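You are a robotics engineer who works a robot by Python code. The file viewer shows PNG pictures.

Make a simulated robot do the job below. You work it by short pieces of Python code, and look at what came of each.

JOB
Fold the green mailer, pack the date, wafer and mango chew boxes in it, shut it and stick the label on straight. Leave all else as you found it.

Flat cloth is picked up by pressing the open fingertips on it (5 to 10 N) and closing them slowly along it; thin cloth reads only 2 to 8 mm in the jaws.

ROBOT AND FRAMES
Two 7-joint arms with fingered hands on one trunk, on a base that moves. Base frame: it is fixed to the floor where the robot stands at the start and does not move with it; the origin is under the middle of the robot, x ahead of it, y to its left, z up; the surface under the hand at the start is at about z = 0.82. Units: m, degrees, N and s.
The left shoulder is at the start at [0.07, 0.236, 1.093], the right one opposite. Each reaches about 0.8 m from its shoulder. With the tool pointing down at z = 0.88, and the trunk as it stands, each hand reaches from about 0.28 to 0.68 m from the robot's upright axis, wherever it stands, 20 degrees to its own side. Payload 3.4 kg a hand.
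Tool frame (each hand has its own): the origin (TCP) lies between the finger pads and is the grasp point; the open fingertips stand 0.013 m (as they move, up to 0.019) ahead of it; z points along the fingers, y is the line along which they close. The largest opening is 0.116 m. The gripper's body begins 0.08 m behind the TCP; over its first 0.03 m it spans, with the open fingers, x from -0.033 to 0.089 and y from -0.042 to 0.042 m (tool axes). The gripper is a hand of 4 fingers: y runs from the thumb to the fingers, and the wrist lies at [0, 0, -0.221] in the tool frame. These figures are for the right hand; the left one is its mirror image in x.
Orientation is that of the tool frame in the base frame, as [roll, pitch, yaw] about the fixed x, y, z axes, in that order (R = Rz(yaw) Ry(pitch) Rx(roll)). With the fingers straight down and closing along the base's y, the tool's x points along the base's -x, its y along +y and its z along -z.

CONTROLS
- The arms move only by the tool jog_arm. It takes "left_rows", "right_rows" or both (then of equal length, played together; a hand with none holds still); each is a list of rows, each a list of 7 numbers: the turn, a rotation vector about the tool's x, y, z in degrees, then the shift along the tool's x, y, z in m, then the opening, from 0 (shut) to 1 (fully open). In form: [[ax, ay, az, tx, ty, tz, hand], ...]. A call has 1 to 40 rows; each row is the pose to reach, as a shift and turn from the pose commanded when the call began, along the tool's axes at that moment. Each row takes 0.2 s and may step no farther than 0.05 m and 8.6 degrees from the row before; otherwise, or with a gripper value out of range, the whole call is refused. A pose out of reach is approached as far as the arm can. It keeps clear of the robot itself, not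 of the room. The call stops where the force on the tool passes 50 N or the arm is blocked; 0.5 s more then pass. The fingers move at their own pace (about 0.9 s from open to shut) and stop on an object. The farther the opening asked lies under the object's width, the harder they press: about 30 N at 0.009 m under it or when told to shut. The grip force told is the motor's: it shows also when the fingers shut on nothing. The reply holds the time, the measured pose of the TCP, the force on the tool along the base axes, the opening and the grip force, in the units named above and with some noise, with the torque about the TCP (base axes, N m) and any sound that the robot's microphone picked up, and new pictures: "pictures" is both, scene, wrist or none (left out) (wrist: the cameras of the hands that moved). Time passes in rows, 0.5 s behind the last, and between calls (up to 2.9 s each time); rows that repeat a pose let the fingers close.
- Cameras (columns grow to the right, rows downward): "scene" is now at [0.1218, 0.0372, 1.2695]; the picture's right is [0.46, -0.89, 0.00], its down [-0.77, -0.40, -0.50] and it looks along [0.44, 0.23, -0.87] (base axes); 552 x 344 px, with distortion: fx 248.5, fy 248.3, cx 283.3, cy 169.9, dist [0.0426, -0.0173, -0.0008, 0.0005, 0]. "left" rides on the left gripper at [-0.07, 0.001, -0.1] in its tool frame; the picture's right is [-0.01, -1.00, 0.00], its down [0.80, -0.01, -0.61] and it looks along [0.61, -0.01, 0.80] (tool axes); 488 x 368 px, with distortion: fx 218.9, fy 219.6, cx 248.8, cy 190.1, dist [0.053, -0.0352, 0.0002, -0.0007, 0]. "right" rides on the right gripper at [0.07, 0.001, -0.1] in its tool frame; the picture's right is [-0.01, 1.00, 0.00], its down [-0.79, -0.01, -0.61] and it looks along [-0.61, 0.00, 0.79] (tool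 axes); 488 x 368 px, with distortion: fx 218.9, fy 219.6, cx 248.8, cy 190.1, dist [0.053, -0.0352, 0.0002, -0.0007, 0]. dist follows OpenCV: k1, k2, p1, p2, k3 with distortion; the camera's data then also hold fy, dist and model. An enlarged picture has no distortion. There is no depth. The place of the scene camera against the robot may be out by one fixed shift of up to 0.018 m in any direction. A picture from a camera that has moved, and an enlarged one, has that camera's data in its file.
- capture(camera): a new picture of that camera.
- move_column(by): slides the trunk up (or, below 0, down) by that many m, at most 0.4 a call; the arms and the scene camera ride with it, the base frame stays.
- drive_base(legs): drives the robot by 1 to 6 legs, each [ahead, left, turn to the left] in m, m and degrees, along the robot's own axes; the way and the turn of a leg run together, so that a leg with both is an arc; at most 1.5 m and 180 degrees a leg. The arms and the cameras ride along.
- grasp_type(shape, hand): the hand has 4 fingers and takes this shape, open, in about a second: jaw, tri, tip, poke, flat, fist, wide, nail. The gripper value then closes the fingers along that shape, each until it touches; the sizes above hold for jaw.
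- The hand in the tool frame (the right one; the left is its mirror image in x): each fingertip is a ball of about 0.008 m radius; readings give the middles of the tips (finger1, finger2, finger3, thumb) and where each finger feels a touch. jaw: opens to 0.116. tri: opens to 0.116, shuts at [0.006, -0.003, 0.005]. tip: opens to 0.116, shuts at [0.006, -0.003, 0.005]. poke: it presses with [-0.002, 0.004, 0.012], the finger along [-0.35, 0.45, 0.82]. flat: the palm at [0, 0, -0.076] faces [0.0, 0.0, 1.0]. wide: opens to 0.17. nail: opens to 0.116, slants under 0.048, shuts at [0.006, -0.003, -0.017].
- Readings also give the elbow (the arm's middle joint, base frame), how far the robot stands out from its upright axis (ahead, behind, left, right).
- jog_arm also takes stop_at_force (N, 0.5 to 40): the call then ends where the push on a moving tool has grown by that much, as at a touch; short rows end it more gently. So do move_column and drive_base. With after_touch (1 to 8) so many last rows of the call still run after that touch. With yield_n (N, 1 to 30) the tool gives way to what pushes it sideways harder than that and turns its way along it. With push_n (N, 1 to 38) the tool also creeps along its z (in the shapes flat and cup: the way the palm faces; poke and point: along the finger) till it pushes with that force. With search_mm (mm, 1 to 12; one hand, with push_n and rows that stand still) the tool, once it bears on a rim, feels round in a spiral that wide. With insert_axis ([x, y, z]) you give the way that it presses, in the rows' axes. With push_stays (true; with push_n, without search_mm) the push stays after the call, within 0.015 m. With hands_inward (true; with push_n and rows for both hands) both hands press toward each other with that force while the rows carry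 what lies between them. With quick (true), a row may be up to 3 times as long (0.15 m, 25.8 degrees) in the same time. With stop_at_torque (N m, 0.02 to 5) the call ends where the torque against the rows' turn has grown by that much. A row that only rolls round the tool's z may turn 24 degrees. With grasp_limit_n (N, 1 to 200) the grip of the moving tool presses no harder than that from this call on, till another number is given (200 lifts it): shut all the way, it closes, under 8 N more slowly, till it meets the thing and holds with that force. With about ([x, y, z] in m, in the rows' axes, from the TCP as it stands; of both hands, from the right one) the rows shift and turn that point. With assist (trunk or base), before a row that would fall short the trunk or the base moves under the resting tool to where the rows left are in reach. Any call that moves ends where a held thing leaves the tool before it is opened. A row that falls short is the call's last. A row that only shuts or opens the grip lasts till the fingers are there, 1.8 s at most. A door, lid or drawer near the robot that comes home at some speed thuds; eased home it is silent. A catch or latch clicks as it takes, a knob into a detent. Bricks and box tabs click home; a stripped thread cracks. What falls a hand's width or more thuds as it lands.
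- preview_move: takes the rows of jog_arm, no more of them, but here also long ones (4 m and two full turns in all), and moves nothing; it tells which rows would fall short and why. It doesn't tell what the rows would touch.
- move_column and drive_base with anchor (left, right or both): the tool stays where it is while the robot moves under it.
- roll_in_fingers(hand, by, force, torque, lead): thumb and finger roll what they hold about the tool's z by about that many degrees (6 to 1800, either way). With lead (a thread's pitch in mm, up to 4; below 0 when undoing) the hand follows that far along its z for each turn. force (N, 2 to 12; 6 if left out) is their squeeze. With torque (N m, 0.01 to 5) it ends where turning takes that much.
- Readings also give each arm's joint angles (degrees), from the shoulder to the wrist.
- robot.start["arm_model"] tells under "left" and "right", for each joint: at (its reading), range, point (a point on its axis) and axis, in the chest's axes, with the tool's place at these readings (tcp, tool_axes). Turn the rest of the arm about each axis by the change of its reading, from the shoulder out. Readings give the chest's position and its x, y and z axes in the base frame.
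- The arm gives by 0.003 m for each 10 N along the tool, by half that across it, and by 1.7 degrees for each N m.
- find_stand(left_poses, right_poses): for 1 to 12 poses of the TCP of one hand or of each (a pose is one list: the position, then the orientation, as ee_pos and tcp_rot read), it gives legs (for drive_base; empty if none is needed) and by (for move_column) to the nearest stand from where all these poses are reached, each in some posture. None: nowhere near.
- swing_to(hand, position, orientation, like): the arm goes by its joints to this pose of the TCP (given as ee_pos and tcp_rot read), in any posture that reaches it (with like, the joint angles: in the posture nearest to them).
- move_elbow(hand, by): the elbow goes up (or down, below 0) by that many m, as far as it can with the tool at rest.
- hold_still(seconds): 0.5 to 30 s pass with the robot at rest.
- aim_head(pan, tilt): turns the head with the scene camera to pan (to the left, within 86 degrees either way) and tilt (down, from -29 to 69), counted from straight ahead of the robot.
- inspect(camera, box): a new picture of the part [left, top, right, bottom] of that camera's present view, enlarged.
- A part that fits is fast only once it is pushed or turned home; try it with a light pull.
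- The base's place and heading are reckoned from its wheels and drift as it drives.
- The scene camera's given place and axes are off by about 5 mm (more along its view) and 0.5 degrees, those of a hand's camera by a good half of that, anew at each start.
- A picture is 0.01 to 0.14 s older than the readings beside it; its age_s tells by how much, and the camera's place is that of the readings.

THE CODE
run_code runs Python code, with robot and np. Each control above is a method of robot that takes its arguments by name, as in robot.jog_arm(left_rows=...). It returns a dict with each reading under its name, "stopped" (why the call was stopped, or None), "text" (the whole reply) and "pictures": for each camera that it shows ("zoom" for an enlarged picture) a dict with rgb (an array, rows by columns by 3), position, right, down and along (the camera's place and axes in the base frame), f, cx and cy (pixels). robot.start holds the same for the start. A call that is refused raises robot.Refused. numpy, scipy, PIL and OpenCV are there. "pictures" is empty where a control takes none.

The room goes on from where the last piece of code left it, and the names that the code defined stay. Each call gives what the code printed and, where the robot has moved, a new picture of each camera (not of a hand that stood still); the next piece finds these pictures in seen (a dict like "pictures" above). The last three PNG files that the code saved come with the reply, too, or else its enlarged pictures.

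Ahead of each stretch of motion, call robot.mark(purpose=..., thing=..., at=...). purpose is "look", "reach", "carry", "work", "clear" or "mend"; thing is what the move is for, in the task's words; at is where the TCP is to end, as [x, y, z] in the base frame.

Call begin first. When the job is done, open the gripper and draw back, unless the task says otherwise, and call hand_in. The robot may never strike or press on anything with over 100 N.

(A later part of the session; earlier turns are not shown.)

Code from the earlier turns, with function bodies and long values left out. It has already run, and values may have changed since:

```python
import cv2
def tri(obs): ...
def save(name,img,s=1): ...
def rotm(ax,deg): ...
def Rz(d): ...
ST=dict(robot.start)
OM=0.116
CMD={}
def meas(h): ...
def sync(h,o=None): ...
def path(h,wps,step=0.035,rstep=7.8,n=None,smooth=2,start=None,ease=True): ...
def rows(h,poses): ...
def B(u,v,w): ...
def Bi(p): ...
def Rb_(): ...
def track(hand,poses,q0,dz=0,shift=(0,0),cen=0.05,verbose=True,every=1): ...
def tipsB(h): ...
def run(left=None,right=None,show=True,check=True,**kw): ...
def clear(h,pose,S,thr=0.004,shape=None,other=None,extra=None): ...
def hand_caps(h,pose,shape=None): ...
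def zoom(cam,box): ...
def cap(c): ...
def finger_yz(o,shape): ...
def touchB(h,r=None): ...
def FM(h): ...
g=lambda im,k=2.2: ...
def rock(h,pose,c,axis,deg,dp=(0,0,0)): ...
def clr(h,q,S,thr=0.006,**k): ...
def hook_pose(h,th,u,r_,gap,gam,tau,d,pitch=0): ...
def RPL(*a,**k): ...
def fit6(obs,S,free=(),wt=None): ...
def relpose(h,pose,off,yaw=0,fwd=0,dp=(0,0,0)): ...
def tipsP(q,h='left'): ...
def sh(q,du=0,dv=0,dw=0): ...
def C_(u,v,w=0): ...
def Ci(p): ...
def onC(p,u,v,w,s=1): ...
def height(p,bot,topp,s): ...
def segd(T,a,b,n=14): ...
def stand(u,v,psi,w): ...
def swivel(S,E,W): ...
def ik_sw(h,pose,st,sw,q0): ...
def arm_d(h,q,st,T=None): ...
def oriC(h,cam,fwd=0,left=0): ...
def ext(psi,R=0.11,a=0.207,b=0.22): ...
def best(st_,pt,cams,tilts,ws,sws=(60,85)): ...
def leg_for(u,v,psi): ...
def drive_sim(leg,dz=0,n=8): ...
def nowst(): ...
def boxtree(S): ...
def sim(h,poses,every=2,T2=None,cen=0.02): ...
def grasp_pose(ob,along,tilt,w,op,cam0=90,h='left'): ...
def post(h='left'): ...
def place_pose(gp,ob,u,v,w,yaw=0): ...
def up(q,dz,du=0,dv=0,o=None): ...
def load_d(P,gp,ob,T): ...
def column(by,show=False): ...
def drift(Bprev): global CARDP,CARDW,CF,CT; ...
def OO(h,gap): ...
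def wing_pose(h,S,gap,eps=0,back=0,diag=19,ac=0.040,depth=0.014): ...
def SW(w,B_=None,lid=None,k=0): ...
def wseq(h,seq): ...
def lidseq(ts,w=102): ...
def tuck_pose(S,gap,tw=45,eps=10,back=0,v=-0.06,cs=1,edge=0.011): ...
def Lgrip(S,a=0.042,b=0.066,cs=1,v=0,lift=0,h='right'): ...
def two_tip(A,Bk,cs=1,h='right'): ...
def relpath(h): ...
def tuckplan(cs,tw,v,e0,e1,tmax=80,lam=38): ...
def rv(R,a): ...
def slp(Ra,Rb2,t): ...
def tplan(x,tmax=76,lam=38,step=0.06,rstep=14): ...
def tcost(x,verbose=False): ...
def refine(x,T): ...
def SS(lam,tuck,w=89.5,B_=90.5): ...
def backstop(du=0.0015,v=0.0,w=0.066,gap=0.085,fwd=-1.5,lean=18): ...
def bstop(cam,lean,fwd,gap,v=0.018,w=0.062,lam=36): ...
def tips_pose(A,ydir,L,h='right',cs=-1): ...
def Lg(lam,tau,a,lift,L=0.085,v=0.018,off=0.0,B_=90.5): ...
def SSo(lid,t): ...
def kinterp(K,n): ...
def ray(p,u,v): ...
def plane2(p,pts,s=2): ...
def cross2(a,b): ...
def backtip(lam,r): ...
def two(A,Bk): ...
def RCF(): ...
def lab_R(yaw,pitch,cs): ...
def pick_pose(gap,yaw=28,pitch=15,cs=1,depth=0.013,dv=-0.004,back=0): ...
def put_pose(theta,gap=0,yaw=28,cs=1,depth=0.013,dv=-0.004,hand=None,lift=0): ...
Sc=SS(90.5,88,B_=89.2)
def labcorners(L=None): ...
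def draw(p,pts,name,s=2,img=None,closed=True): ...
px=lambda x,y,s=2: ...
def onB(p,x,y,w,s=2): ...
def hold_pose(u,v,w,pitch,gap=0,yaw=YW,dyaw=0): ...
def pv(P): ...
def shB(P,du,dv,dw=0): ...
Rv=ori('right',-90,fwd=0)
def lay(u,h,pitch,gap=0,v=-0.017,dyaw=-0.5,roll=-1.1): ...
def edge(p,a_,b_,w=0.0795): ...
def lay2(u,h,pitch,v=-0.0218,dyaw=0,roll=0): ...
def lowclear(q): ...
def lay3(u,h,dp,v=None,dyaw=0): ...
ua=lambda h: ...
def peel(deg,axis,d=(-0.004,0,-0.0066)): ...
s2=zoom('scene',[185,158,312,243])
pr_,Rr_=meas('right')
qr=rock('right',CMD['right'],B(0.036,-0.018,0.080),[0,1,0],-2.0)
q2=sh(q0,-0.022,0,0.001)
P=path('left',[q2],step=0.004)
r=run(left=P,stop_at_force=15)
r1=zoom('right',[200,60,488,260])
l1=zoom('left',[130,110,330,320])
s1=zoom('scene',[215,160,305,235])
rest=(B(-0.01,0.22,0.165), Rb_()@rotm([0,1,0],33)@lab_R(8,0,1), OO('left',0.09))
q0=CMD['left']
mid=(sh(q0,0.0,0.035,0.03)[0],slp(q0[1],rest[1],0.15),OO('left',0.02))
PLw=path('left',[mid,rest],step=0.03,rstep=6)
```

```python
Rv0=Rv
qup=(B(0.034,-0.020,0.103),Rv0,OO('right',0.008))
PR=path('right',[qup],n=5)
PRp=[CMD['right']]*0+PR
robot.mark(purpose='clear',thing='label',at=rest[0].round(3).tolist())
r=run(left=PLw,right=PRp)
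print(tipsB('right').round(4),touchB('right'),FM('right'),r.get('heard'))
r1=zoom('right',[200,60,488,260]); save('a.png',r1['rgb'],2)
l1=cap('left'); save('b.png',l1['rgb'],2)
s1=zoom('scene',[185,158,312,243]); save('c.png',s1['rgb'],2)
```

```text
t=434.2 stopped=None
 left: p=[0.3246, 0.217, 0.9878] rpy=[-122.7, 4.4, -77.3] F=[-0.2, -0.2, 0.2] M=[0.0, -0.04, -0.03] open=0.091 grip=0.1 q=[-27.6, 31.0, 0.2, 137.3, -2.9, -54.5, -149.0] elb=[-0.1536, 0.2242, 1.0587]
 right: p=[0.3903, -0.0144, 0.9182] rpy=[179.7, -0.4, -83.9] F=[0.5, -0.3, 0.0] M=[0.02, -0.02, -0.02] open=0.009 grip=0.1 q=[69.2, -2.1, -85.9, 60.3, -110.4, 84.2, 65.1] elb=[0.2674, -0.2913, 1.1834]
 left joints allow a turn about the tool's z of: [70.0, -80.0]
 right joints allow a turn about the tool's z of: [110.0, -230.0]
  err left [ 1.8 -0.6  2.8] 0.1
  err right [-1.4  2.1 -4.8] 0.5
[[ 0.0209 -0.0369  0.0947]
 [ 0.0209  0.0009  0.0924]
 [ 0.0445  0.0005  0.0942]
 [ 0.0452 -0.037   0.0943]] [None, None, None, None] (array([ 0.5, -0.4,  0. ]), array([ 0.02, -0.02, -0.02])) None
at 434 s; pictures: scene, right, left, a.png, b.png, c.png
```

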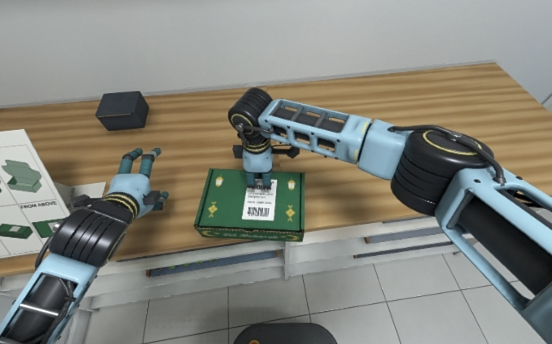

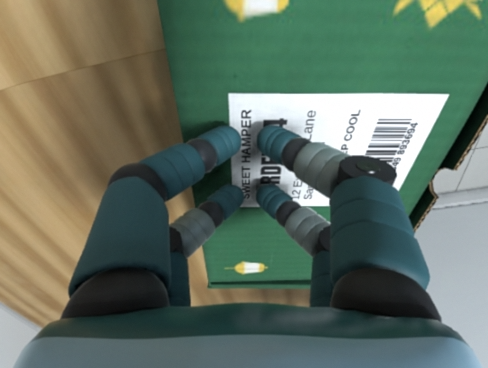

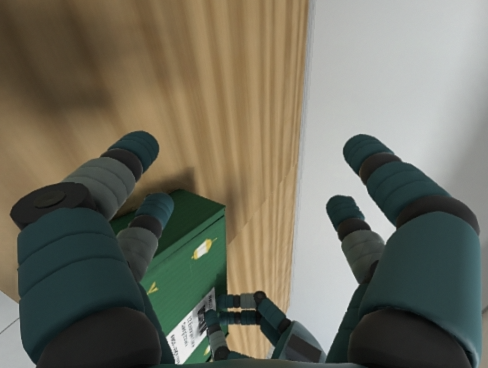

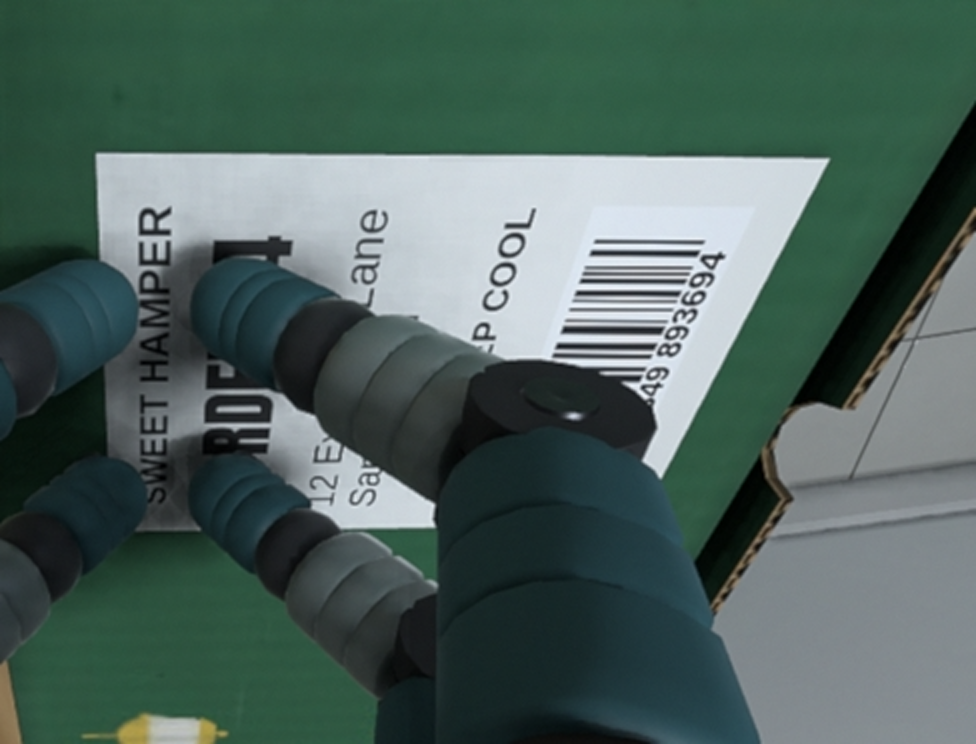

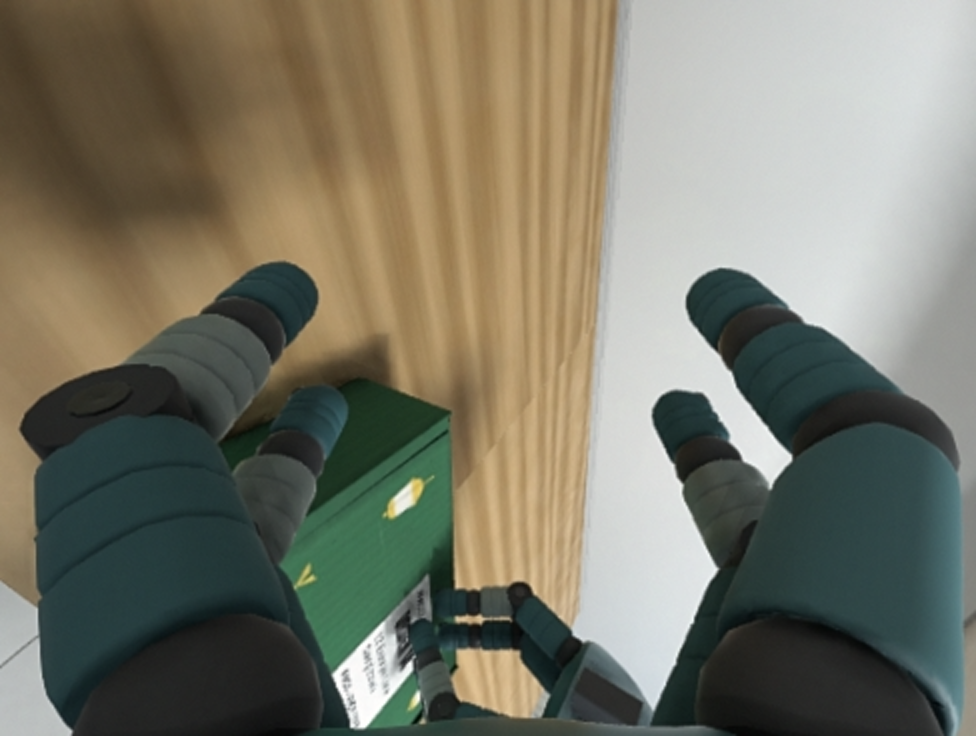

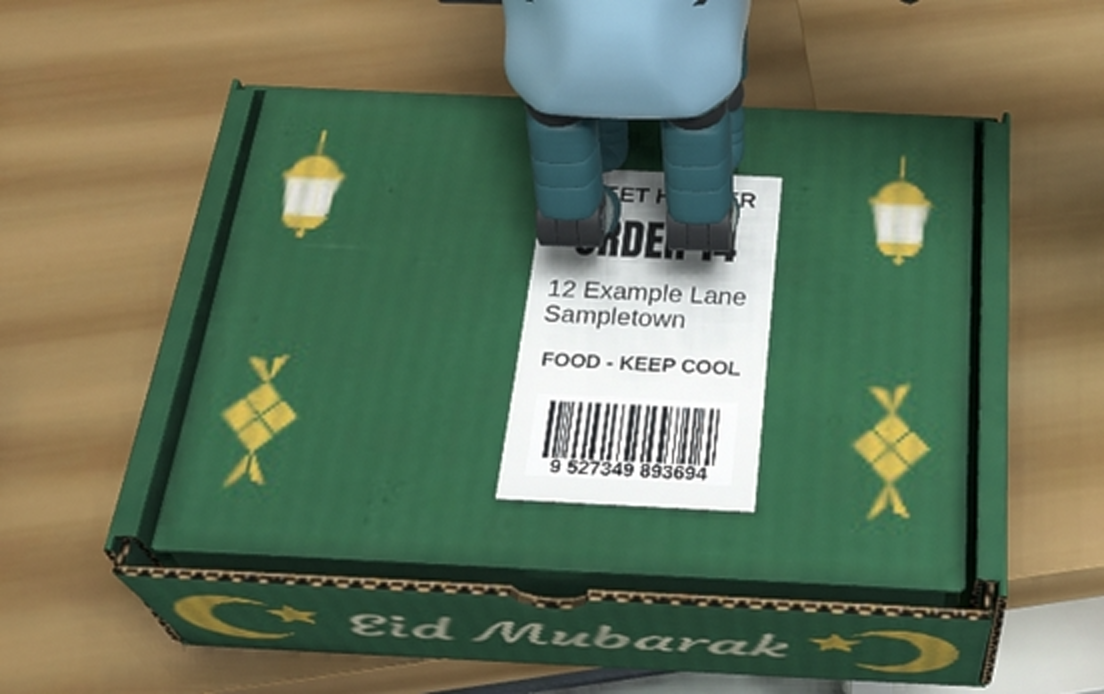

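```python
sync('right'); sync('left'); print(Bi(CMD['right'][0]).round(4),CMD['right'][2]*OM)
for nm,xy in [('FR',(782,178)),('NR',(754,512)),('NL',(496,498))]: print('label',nm,onB(s1,*xy,0.080).round(4))
print('label near edge',edge(s1,(496,498),(754,512)))
print('lid front edge',edge(s1,(153,549),(963,591)))
print('lid back edge',edge(s1,(266,90),(974,120)))
A,Bq=onB(s1,782,178,0.08),onB(s1,754,512,0.08); print('label right edge yaw',np.degrees(np.arctan2(A[1]-Bq[1],A[0]-Bq[0])).round(2))
A,Bq=onB(s1,974,120,0.08),onB(s1,963,591,0.08); print('lid right edge yaw',np.degrees(np.arctan2(A[1]-Bq[1],A[0]-Bq[0])).round(2),A.round(4),Bq.round(4))
A,Bq=onB(s1,266,90,0.08),onB(s1,153,549,0.08); print('lid left edge yaw',np.degrees(np.arctan2(A[1]-Bq[1],A[0]-Bq[0])).round(2),A.round(4),Bq.round(4))
print('rcam',onB(r1,97,153,0.08).round(4),onB(r1,830,158,0.08).round(4))
for nm,xy in [('foot FL',(183,642)),('foot FR',(986,684))]:
    X=onB(s1,*xy,0.0); print(nm,X.round(4),Ci(B(*X)).round(4))
for xy in [(1100,567),(1015,580),(330,668)]:
    X=onB(s1,*xy,0.0); print('counter line',Ci(B(*X)).round(4))
```

```text
[ 0.0328 -0.0178  0.0982] 0.008
label FR [ 0.0426 -0.057   0.08  ]
label NR [-0.0737 -0.0543  0.08  ]
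label NL [-0.0718  0.0222  0.08  ]
label near edge (array([-0.0715,  0.0223]), array([-0.0735, -0.0543]), 'yaw', np.float64(-1.44))
lid front edge (array([-0.0906,  0.1203]), array([-0.0957, -0.1158]), 'yaw', np.float64(-1.23))
lid back edge (array([0.0723, 0.1186]), array([ 0.0677, -0.1198]), 'yaw', np.float64(-1.11))
label right edge yaw -1.3
lid right edge yaw -1.41 [ 0.0674 -0.1198  0.08  ] [-0.0959 -0.1157  0.08  ]
lid left edge yaw -0.61 [0.072  0.1184 0.08  ] [-0.0908  0.1201  0.08  ]
rcam [ 0.0424 -0.0584  0.08  ] [-0.0724 -0.0568  0.08  ]
foot FL [-0.0907  0.1328  0.    ] [-0.0338  0.1374  0.    ]
foot FR [-0.096  -0.1271  0.    ] [-0.0914 -0.1161  0.    ]
counter line [-0.0595 -0.1614  0.    ]
counter line [-0.0591 -0.1328  0.    ]
counter line [-0.0505  0.0907  0.    ]
at 434 s; pictures: none, as the robot has not moved
```

```python
Rt=Rz(-1.2)@Rv; og=OO('right',0.040)
def tap(u,v,wp=0.0898,first=False):
    p0=Bi(CMD['right'][0]); P=[]
    if first:
        P=path('right',[(B(u,v,0.103),Rt,og)],n=4)
    else:
        P=[(B(p0[0],p0[1],0.097),Rt,og),(B(p0[0],p0[1],0.102),Rt,og),(B((p0[0]+u)/2,(p0[1]+v)/2,0.104),Rt,og),(B(u,v,0.103),Rt,og)]
    P+=[(B(u,v,w),Rt,og) for w in (0.0985,0.094,wp,wp)]
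    robot.mark(purpose='work',thing='label (press it on)',at=B(u,v,0.094).round(3).tolist())
    r=run(right=P,show=False)
    print(r['clock'],r['stopped'],'F',FM('right'),'p',Bi(meas('right')[0]).round(4),r.get('heard'))
    print([None if t is None else t.round(4).tolist() for t in touchB('right')]); print(tipsB('right').round(4).tolist())
    return r
r=tap(-0.001,-0.028,first=True)
s1=zoom('scene',[185,158,312,243]); save('c.png',s1['rgb'],2)
```

```text
435.9 None F (array([0.4, 0.5, 8.1]), array([ 0.  , -0.25,  0.03])) p [-0.0033 -0.0299  0.0931] None
[None, None, [0.027, -0.0124, 0.0808], [0.0258, -0.0501, 0.0804]]
[[-0.0312, -0.0478, 0.0889], [-0.0306, -0.0102, 0.0886], [0.025, -0.0116, 0.0887], [0.0249, -0.0487, 0.0894]]
at 436 s; pictures: scene, right, c.png
```

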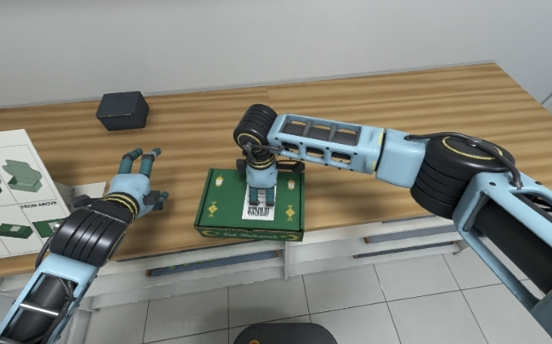

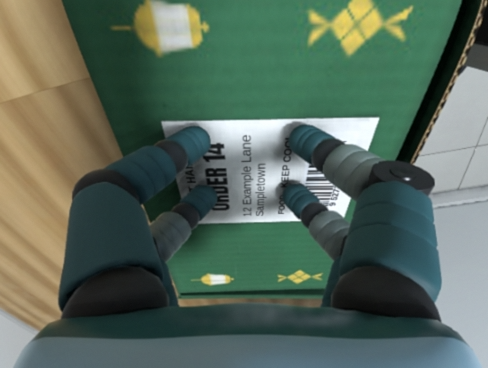

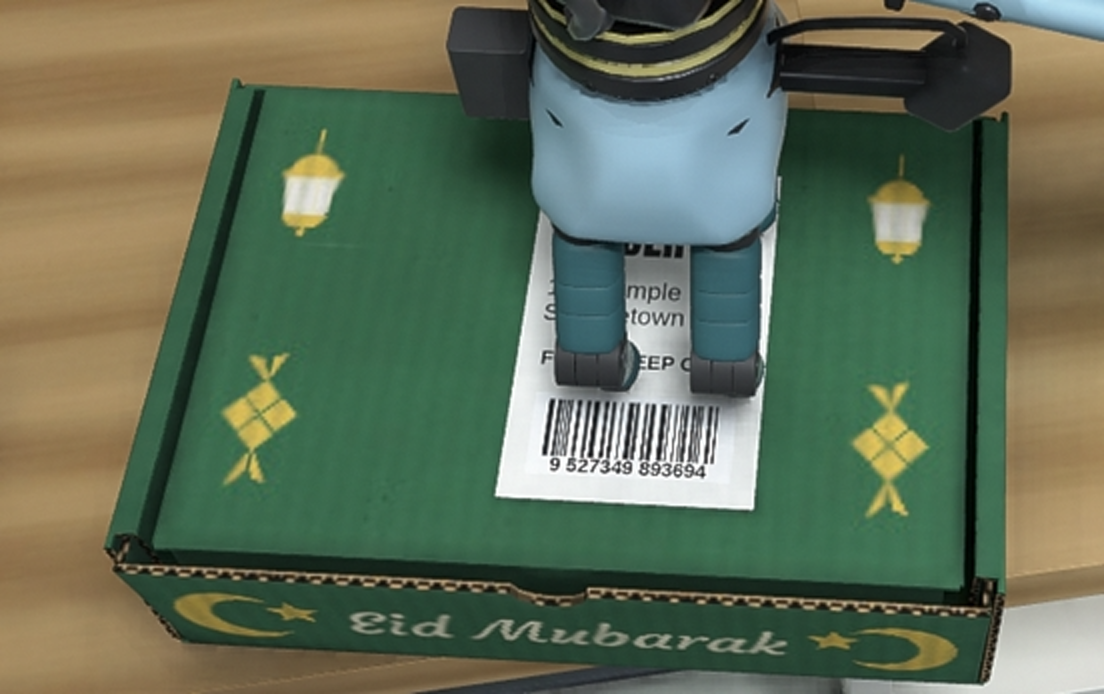

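```python
qa=rock('right',CMD['right'],B(0.026,-0.03,0.080),[0,1,0],-2.0,Rb_()@np.array([0,0,-0.0006]))
r=run(right=[qa]*3,show=False)
print(r['clock'],r['stopped'],'F',FM('right'),r.get('right_mean force'),'p',Bi(meas('right')[0]).round(4),r.get('heard'))
print([None if t is None else t.round(4).tolist() for t in touchB('right')]); print(tipsB('right').round(4).tolist())
s1=zoom('scene',[185,158,312,243]); save('c.png',s1['rgb'],2)
```

```text
436.8 None F (array([-1.5, -1.7, 12. ]), array([-0.06, -0.02, -0.02])) [-1.55, -0.97, 11.01] p [-0.0034 -0.0298  0.0927] None
[[-0.0346, -0.0518, 0.0781], [-0.0342, -0.0145, 0.0783], [0.028, -0.0126, 0.0799], [0.0268, -0.0492, 0.0806]]
[[-0.0311, -0.0477, 0.0877], [-0.0306, -0.0098, 0.0874], [0.0248, -0.0108, 0.0893], [0.024, -0.048, 0.0886]]
at 437 s; pictures: scene, c.png
```

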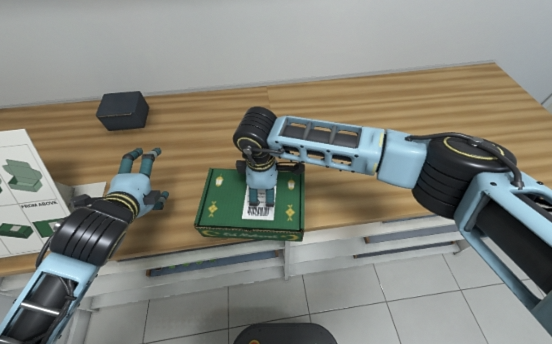

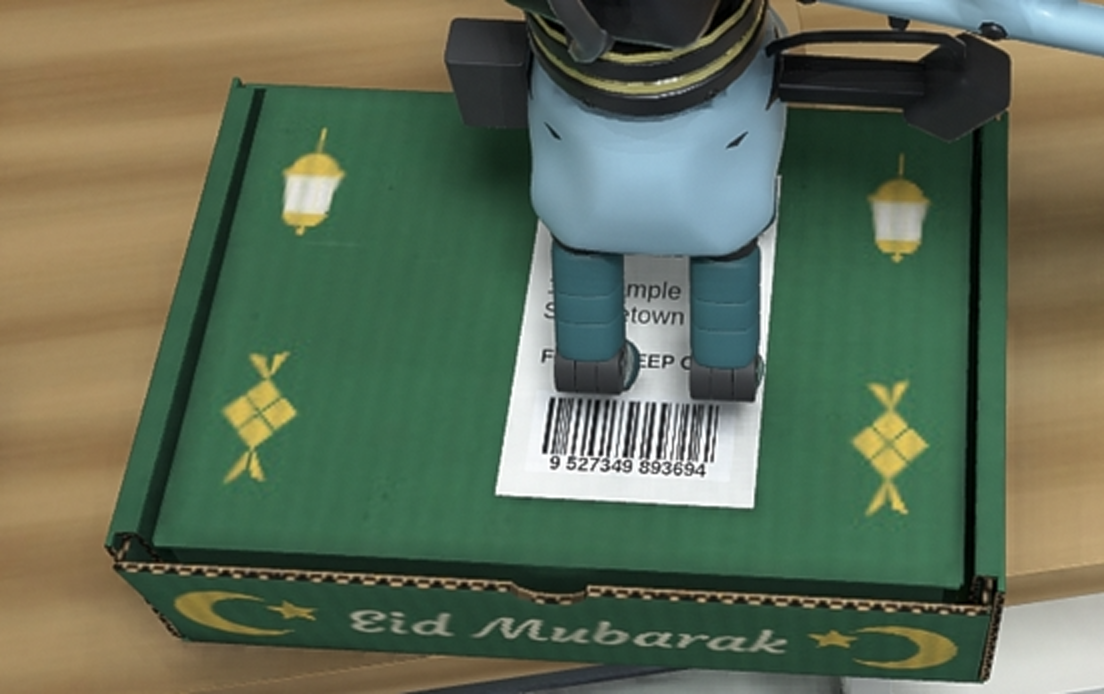

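```python
Rt=CMD['right'][1].copy(); print(Bi(CMD['right'][0]).round(4))
r=tap(-0.026,-0.0265,wp=0.0868)
r=tap(-0.026,-0.0075,wp=0.0866)
s1=zoom('scene',[185,158,312,243]); save('c.png',s1['rgb'],2)
```

```text
[-0.0013 -0.028   0.0883]
439.0 None F (array([-0.2, -0.4, 13.7]), array([-0.06, -0.03,  0.  ])) p [-0.0271 -0.028   0.0912] None
[[-0.0568, -0.046, 0.0767], [-0.0568, -0.0095, 0.0764], [0.0048, -0.0101, 0.0778], [0.0038, -0.0492, 0.0776]]
[[-0.0548, -0.0459, 0.0862], [-0.054, -0.0089, 0.0857], [0.0012, -0.0091, 0.0877], [0.001, -0.047, 0.0868]]
440.9 None F (array([ 0.8, -0.7, 12.7]), array([-0.09, -0.05,  0.01])) p [-0.0258 -0.0085  0.0936] None
[[-0.0568, -0.0267, 0.0797], [-0.0554, 0.0104, 0.0791], [0.005, 0.0082, 0.0803], [0.0061, -0.0281, 0.0815]]
[[-0.0536, -0.0264, 0.0886], [-0.0529, 0.0111, 0.0886], [0.0024, 0.0104, 0.0901], [0.0026, -0.0279, 0.0901]]
at 441 s; pictures: scene, right, c.png
```

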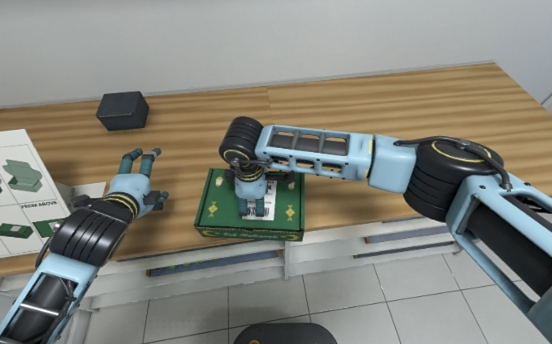

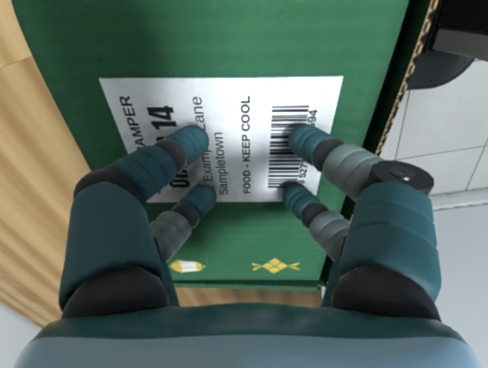

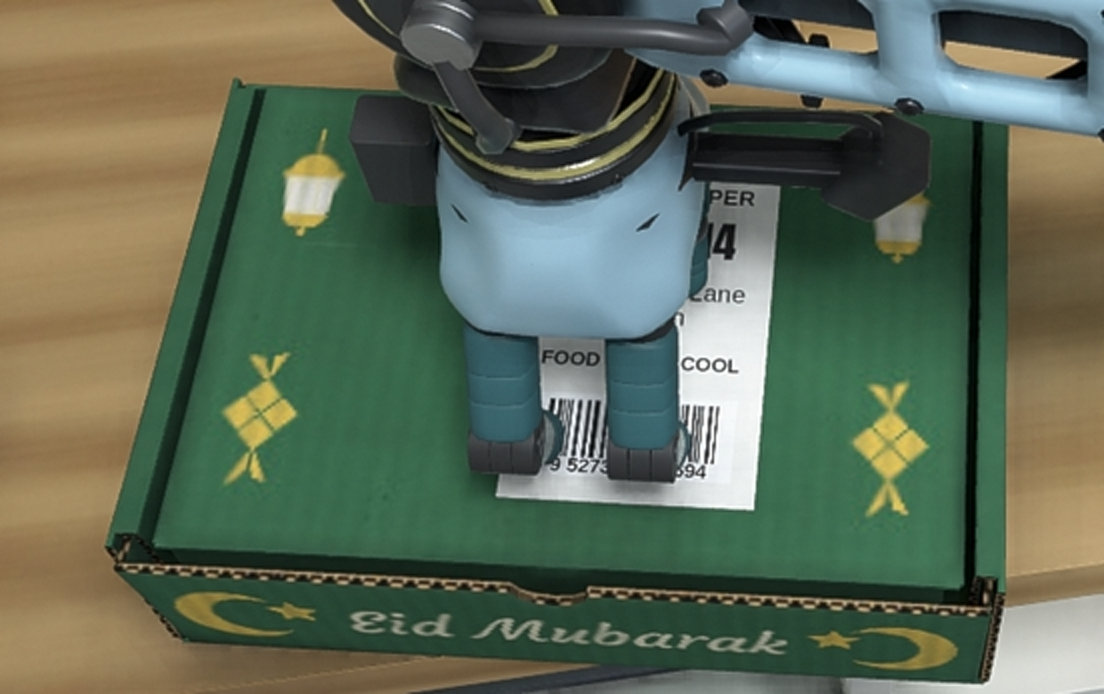

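```python
r=tap(0.0075,-0.0075,wp=0.0876)
r=tap(0.0075,-0.0265,wp=0.0876)
s1=zoom('scene',[185,158,312,243]); save('c.png',s1['rgb'],2)
q0=CMD['right']; dC=C_(0.05,0,0)-C_(0,0,0); print(dC, Rb_().T@dC)
Pd=path('right',[(q0[0]+dC,q0[1],q0[2])],step=0.010)
print(len(Pd),robot.preview_move(right_rows=rows('right',Pd))['text'].split('\n')[0])
o=track('right',Pd,ST['right_joint angles'],verbose=False); print(o[-1][0].round())
```

```text
442.6 None F (array([ 0.3, -0.8, 12.8]), array([-0.1 ,  0.01, -0.05])) p [ 0.0069 -0.0088  0.0933] None
[[-0.0247, -0.0271, 0.0795], [-0.022, 0.0098, 0.0794], [0.0387, 0.0095, 0.0804], [0.0377, -0.029, 0.0809]]
[[-0.0208, -0.0267, 0.0884], [-0.0201, 0.0108, 0.0884], [0.0369, 0.0097, 0.0889], [0.0346, -0.0285, 0.0889]]
444.6 None F (array([-0. , -1.2, 14.4]), array([-0.03,  0.02,  0.  ])) p [ 0.0078 -0.027   0.0935] None
[[-0.0217, -0.0459, 0.0792], [-0.0214, -0.0087, 0.079], [0.0403, -0.0094, 0.081], [0.0387, -0.0469, 0.0803]]
[[-0.0201, -0.0454, 0.0884], [-0.0192, -0.0074, 0.0885], [0.0378, -0.0085, 0.0893], [0.0355, -0.0467, 0.0892]]
[0.0476 0.0152 0.    ] [0.049  0.0101 0.    ]
6 every row is in reach
[  74.   -6.  -96.   50. -102.   76.   63.]
at 445 s; pictures: scene, right, c.png
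```

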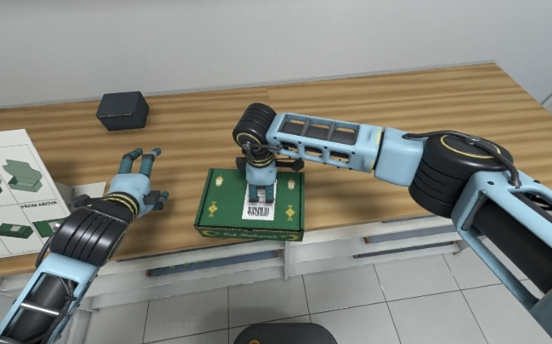

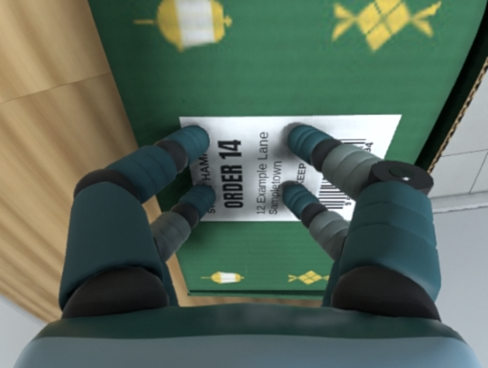

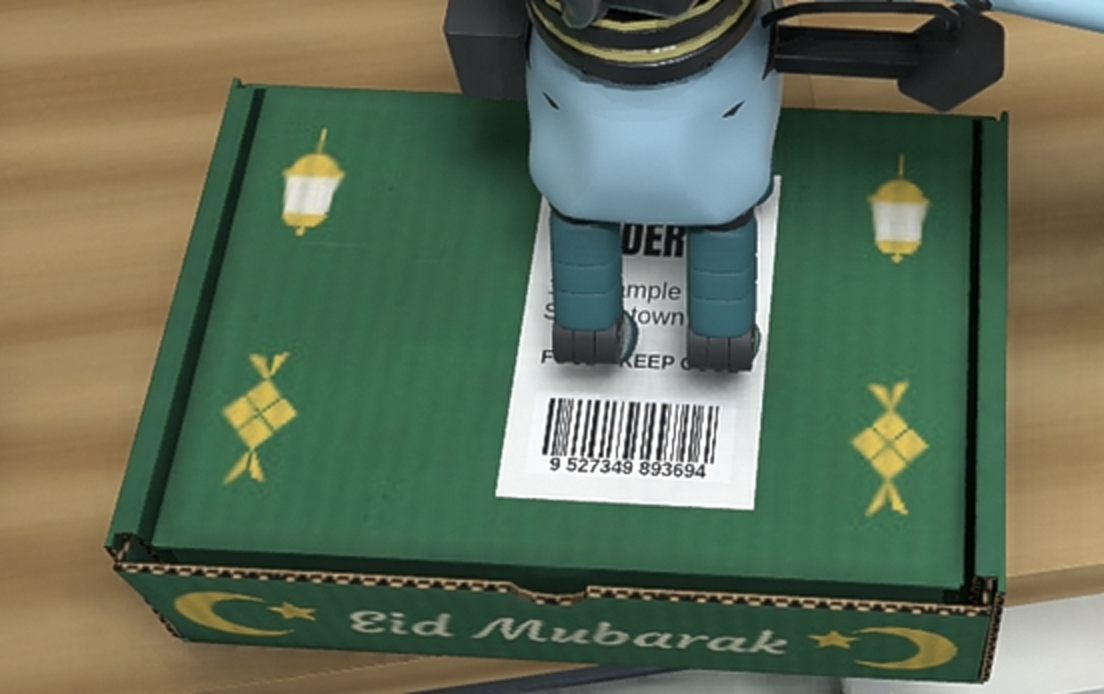

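```python
q0=CMD['right']; qe=(q0[0]+dC,q0[1],q0[2])
Pd=path('right',[qe],step=0.010)
robot.mark(purpose='carry',thing='green mailer (fully onto the counter)',at=(qe[0]+[0,0,0.005]).round(3).tolist())
r=run(right=Pd,show=False)
print(r['clock'],r['stopped'],'F',FM('right'),'p',Bi(meas('right')[0]).round(4),r.get('heard'))
print([None if t is None else t.round(4).tolist() for t in touchB('right')]); print(tipsB('right').round(4).tolist())
s1=zoom('scene',[185,145,312,230]); save('c.png',s1['rgb'],2)
r1=cap('right'); save('a.png',r1['rgb'],2)
```

```text
446.4 None F (array([-2.2, -2.6, 15.3]), array([-0.09,  0.53, -0.01])) p [ 0.054  -0.0181  0.0935] None
[[0.0184, -0.0314, 0.0802], [0.0257, 0.0017, 0.0802], None, None]
[[0.0204, -0.0357, 0.0879], [0.0283, 0.0007, 0.0886], [0.0815, -0.0001, 0.0886], [0.0816, -0.0378, 0.0887]]
at 446 s; pictures: scene, right, c.png, a.png
```

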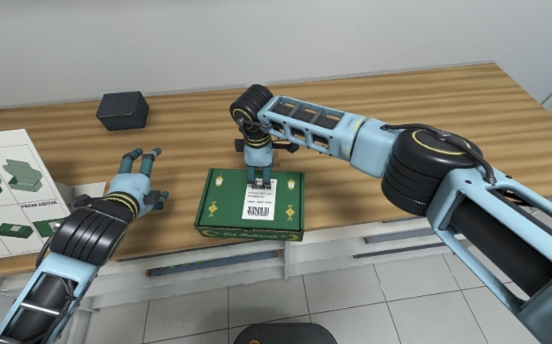

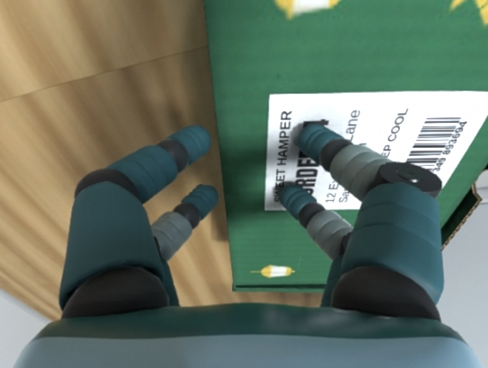

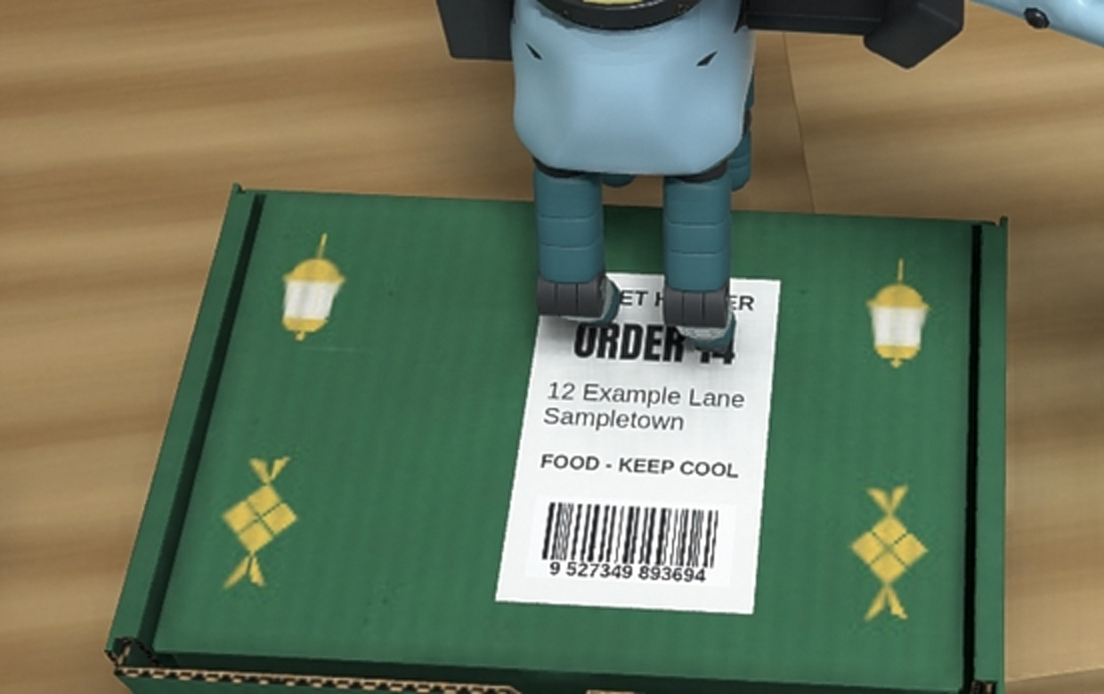

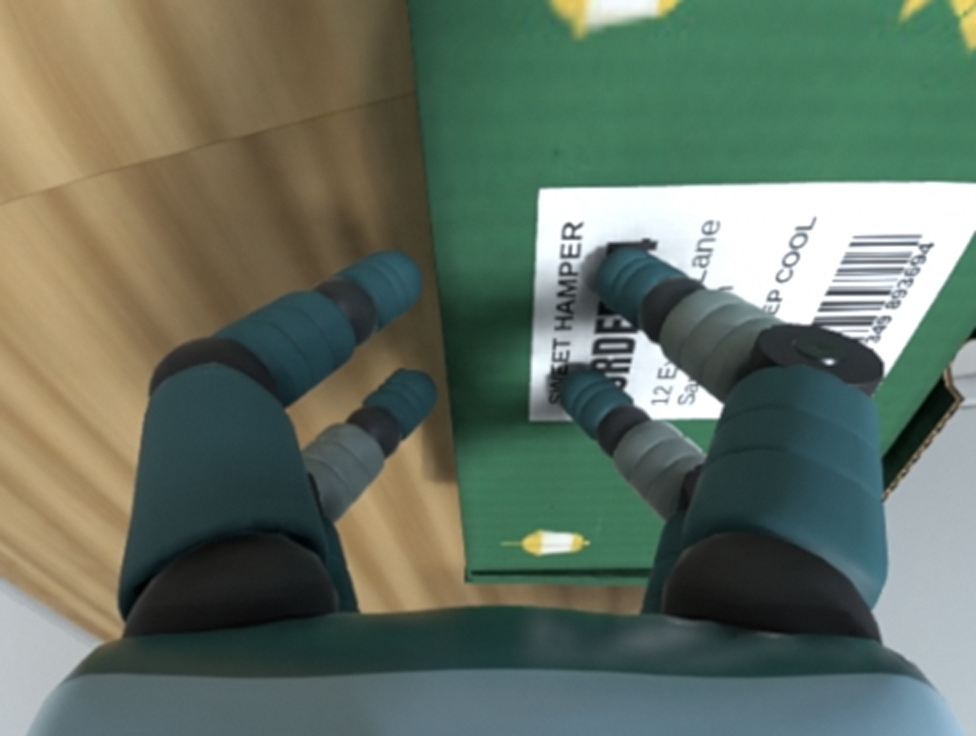

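```python
Rw=Rb_()@rotm([0,1,0],-3.0)@Rb_().T@Rt
def stroke(v):
    p0=Bi(CMD['right'][0])
    P=[(B(p0[0],p0[1],0.097),CMD['right'][1],og)]
    P+=path('right',[(B(p0[0]-0.012,p0[1],0.106),Rw,og),(B(-0.027,v,0.106),Rw,og),(B(-0.033,v,0.100),Rw,og)],step=0.028,start=P[-1])
    P+=[(B(-0.033,v,w),Rw,og) for w in (0.094,0.0885)]
    for t in np.linspace(0,1,9)[1:]:
        s=0.5*t+0.5*(3*t*t-2*t**3)
        P.append((B(-0.033+0.092*s,v,0.0885+0.0008*s),Rw,og))
    robot.mark(purpose='work',thing='label (rub it down)',at=B(0.059,v,0.095).round(3).tolist())
    r=run(right=P,show=False)
    print(len(P),r['clock'],r['stopped'],'F',FM('right'),'p',Bi(meas('right')[0]).round(4),r.get('heard'))
    print([None if t is None else t.round(4).tolist() for t in touchB('right')]); print(tipsB('right').round(4).tolist())
    return r
r=stroke(-0.0275)
s1=zoom('scene',[185,158,312,243]); save('c.png',s1['rgb'],2)
r1=cap('right'); save('a.png',r1['rgb'],2)
```

```text
16 450.3 None F (array([-4.1, -1.7, 14.1]), array([0.22, 0.51, 0.1 ])) p [ 0.0564 -0.0289  0.0947] None
[None, [0.0231, -0.0108, 0.0799], None, None]
[[0.0367, -0.0476, 0.0882], [0.0248, -0.0094, 0.0889], [0.084, -0.0108, 0.0912], [0.0842, -0.0485, 0.0911]]
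at 450 s; pictures: scene, right, c.png, a.png
```

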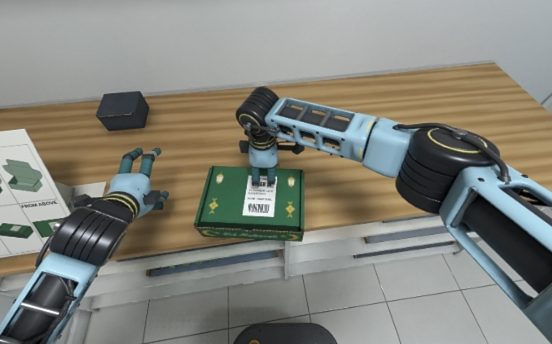

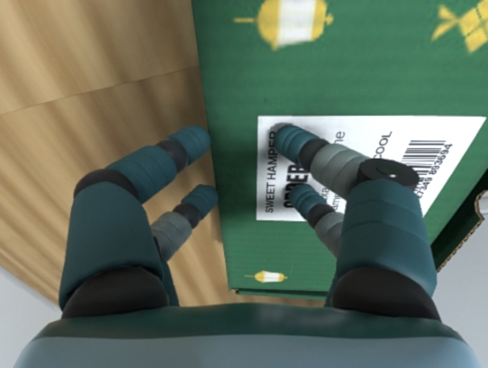

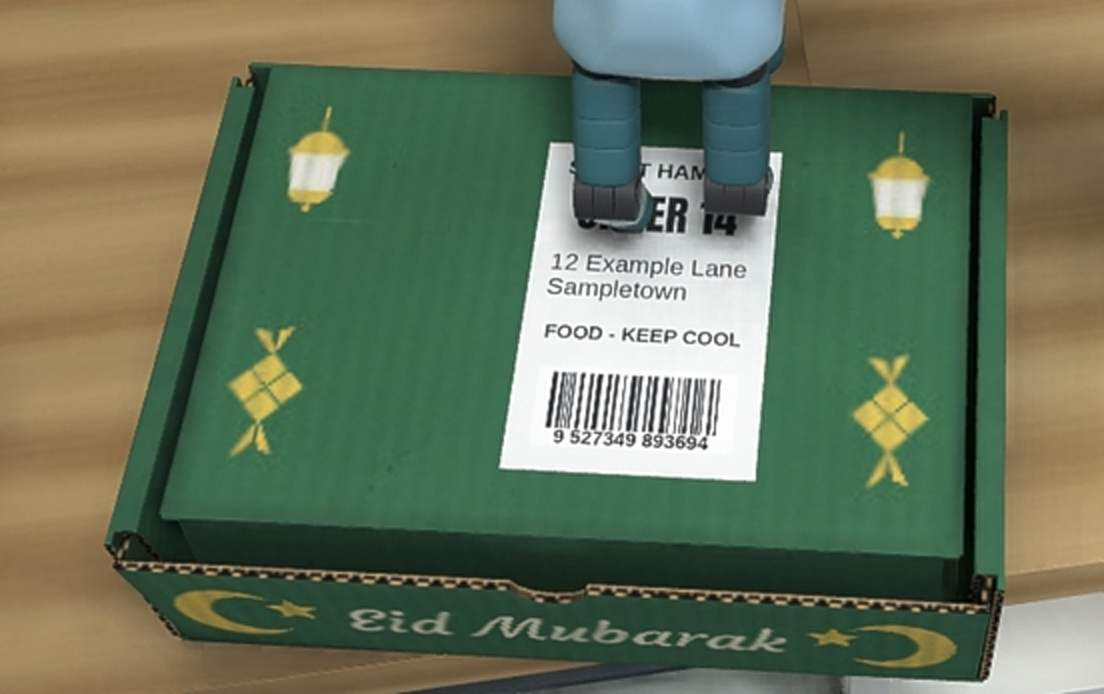

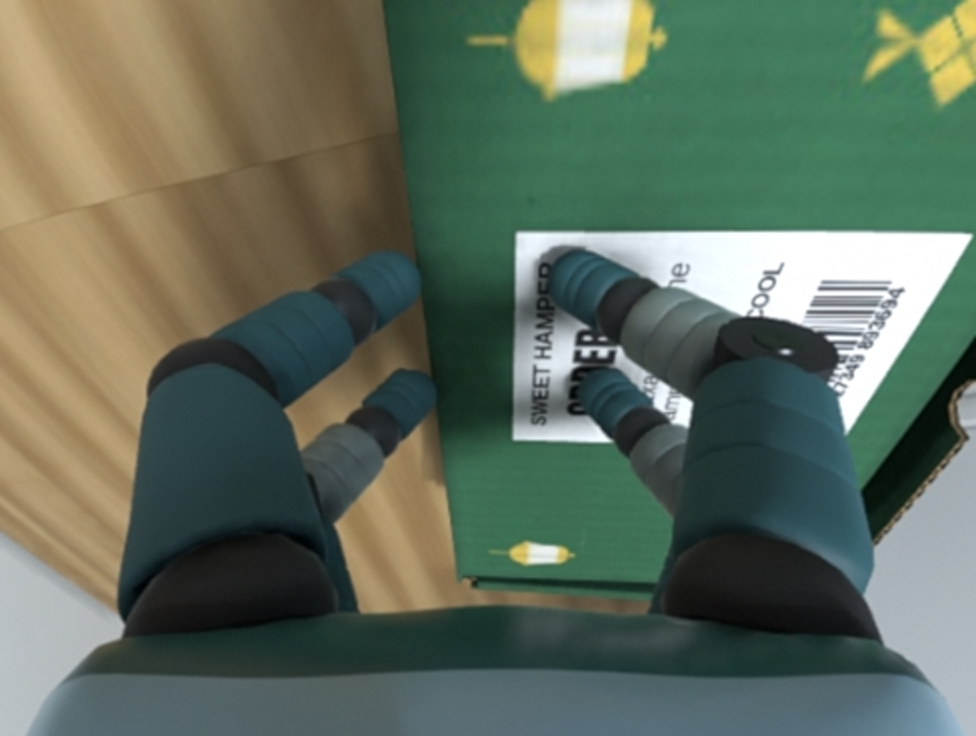

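```python
z1=zoom('scene',[200,160,225,180]); z2=zoom('scene',[290,162,315,182]); z3=zoom('scene',[188,212,222,238]); z4=zoom('scene',[282,218,316,244])
def rs(z): return cv2.resize(z['rgb'],(552,344))
save('a.png',np.vstack([np.hstack([rs(z1),rs(z2)]),np.hstack([rs(z3),rs(z4)])]))
zl=zoom('left',[60,170,260,368]); save('b.png',zl['rgb'],2)
print('lid front edge',edge(s1,(162,518),(961,557)))
print('lid back edge',edge(s1,(268,65),(970,96)))
print('label near edge',edge(s1,(500,468),(755,481)))
print('label far edge',edge(s1,(550,142),(783,153)))
print('side wall ends',onB(s1,236,79,0.0795).round(4),onB(s1,1006,113,0.0795).round(4))
print(FM('right'),ST.get('right_mean force'))
```

```text
lid front edge (array([-0.0824,  0.1194]), array([-0.0869, -0.1159]), 'yaw', np.float64(-1.1))
lid back edge (array([0.0817, 0.1196]), array([ 0.0764, -0.1193]), 'yaw', np.float64(-1.29))
label near edge (array([-0.0633,  0.0218]), array([-0.0651, -0.0547]), 'yaw', np.float64(-1.3))
label far edge (array([0.0535, 0.02  ]), array([ 0.0515, -0.0574]), 'yaw', np.float64(-1.42))
side wall ends [0.0756 0.1293 0.0795] [ 0.0698 -0.1313  0.0795]
(array([-4.1, -1.7, 14.1]), array([0.22, 0.51, 0.1 ])) [-1.55, -0.97, 11.01]
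at 450 s; pictures: a.png, b.png
```

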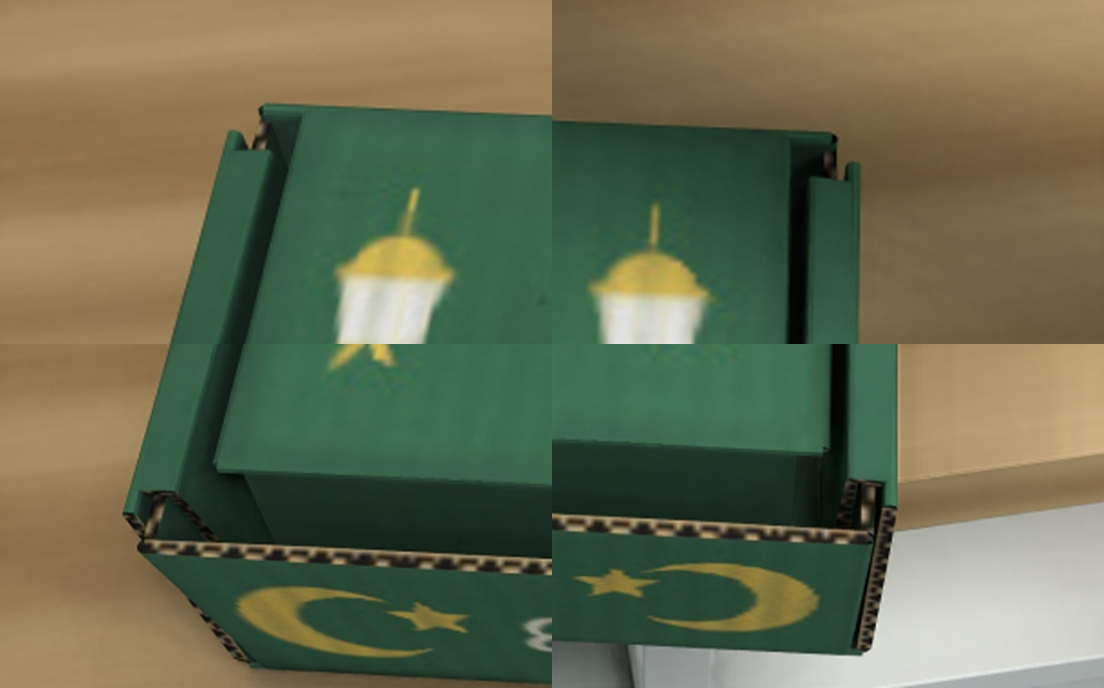

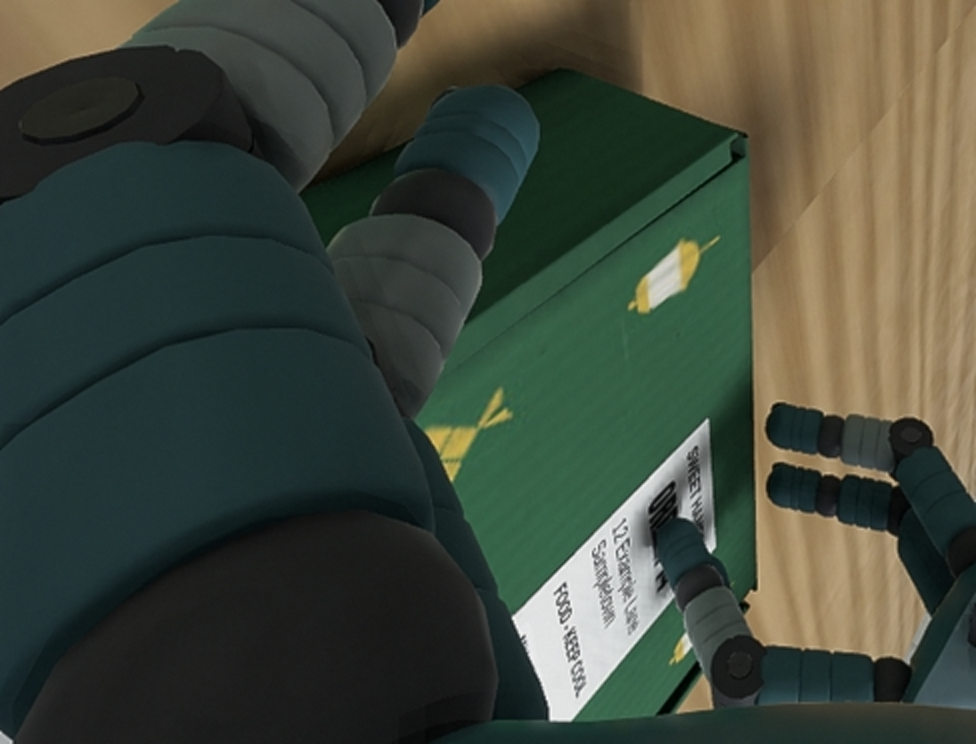

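```python
Rw2=Rb_()@rotm([0,1,0],3.0)@Rb_().T@Rt
p0=Bi(CMD['right'][0]); v=-0.0075
P=[(B(p0[0]-0.004,p0[1],0.095),CMD['right'][1],og)]
P+=path('right',[(B(p0[0]-0.012,p0[1]+0.002,0.106),slp(Rw,Rw2,0.3),og),(B(0.010,v,0.106),Rw2,og),(B(0.005,v,0.100),Rw2,og)],step=0.022,start=P[-1])
P+=[(B(0.005,v,w),Rw2,og) for w in (0.094,0.0882)]
for t in np.linspace(0,1,9)[1:]:
    s=0.5*t+0.5*(3*t*t-2*t**3)
    P.append((B(0.005-0.091*s,v,0.0882-0.0020*s),Rw2,og))
robot.mark(purpose='work',thing='label (rub it down)',at=B(-0.086,v,0.093).round(3).tolist())
r=run(right=P,show=False)
print(len(P),r['clock'],r['stopped'],'F',FM('right'),'p',Bi(meas('right')[0]).round(4),r.get('heard'))
print([None if t is None else t.round(4).tolist() for t in touchB('right')]); print(tipsB('right').round(4).tolist())
s1=zoom('scene',[185,158,312,243]); save('c.png',s1['rgb'],2)
r1=cap('right'); save('a.png',r1['rgb'],2)
```

```text
15 453.9 None F (array([ 4. , -0.6,  9.4]), array([-0.11, -0.31,  0.01])) p [-0.0841 -0.0085  0.0925] None
[[-0.1139, -0.0216, 0.08], [-0.1143, 0.0156, 0.0787], [-0.0535, 0.0132, 0.0776], [-0.0534, -0.0266, 0.0788]]
[[-0.1115, -0.0274, 0.0875], [-0.1103, 0.0105, 0.0877], [-0.0555, 0.0092, 0.0877], [-0.0551, -0.0282, 0.088]]
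at 454 s; pictures: scene, right, c.png, a.png
```

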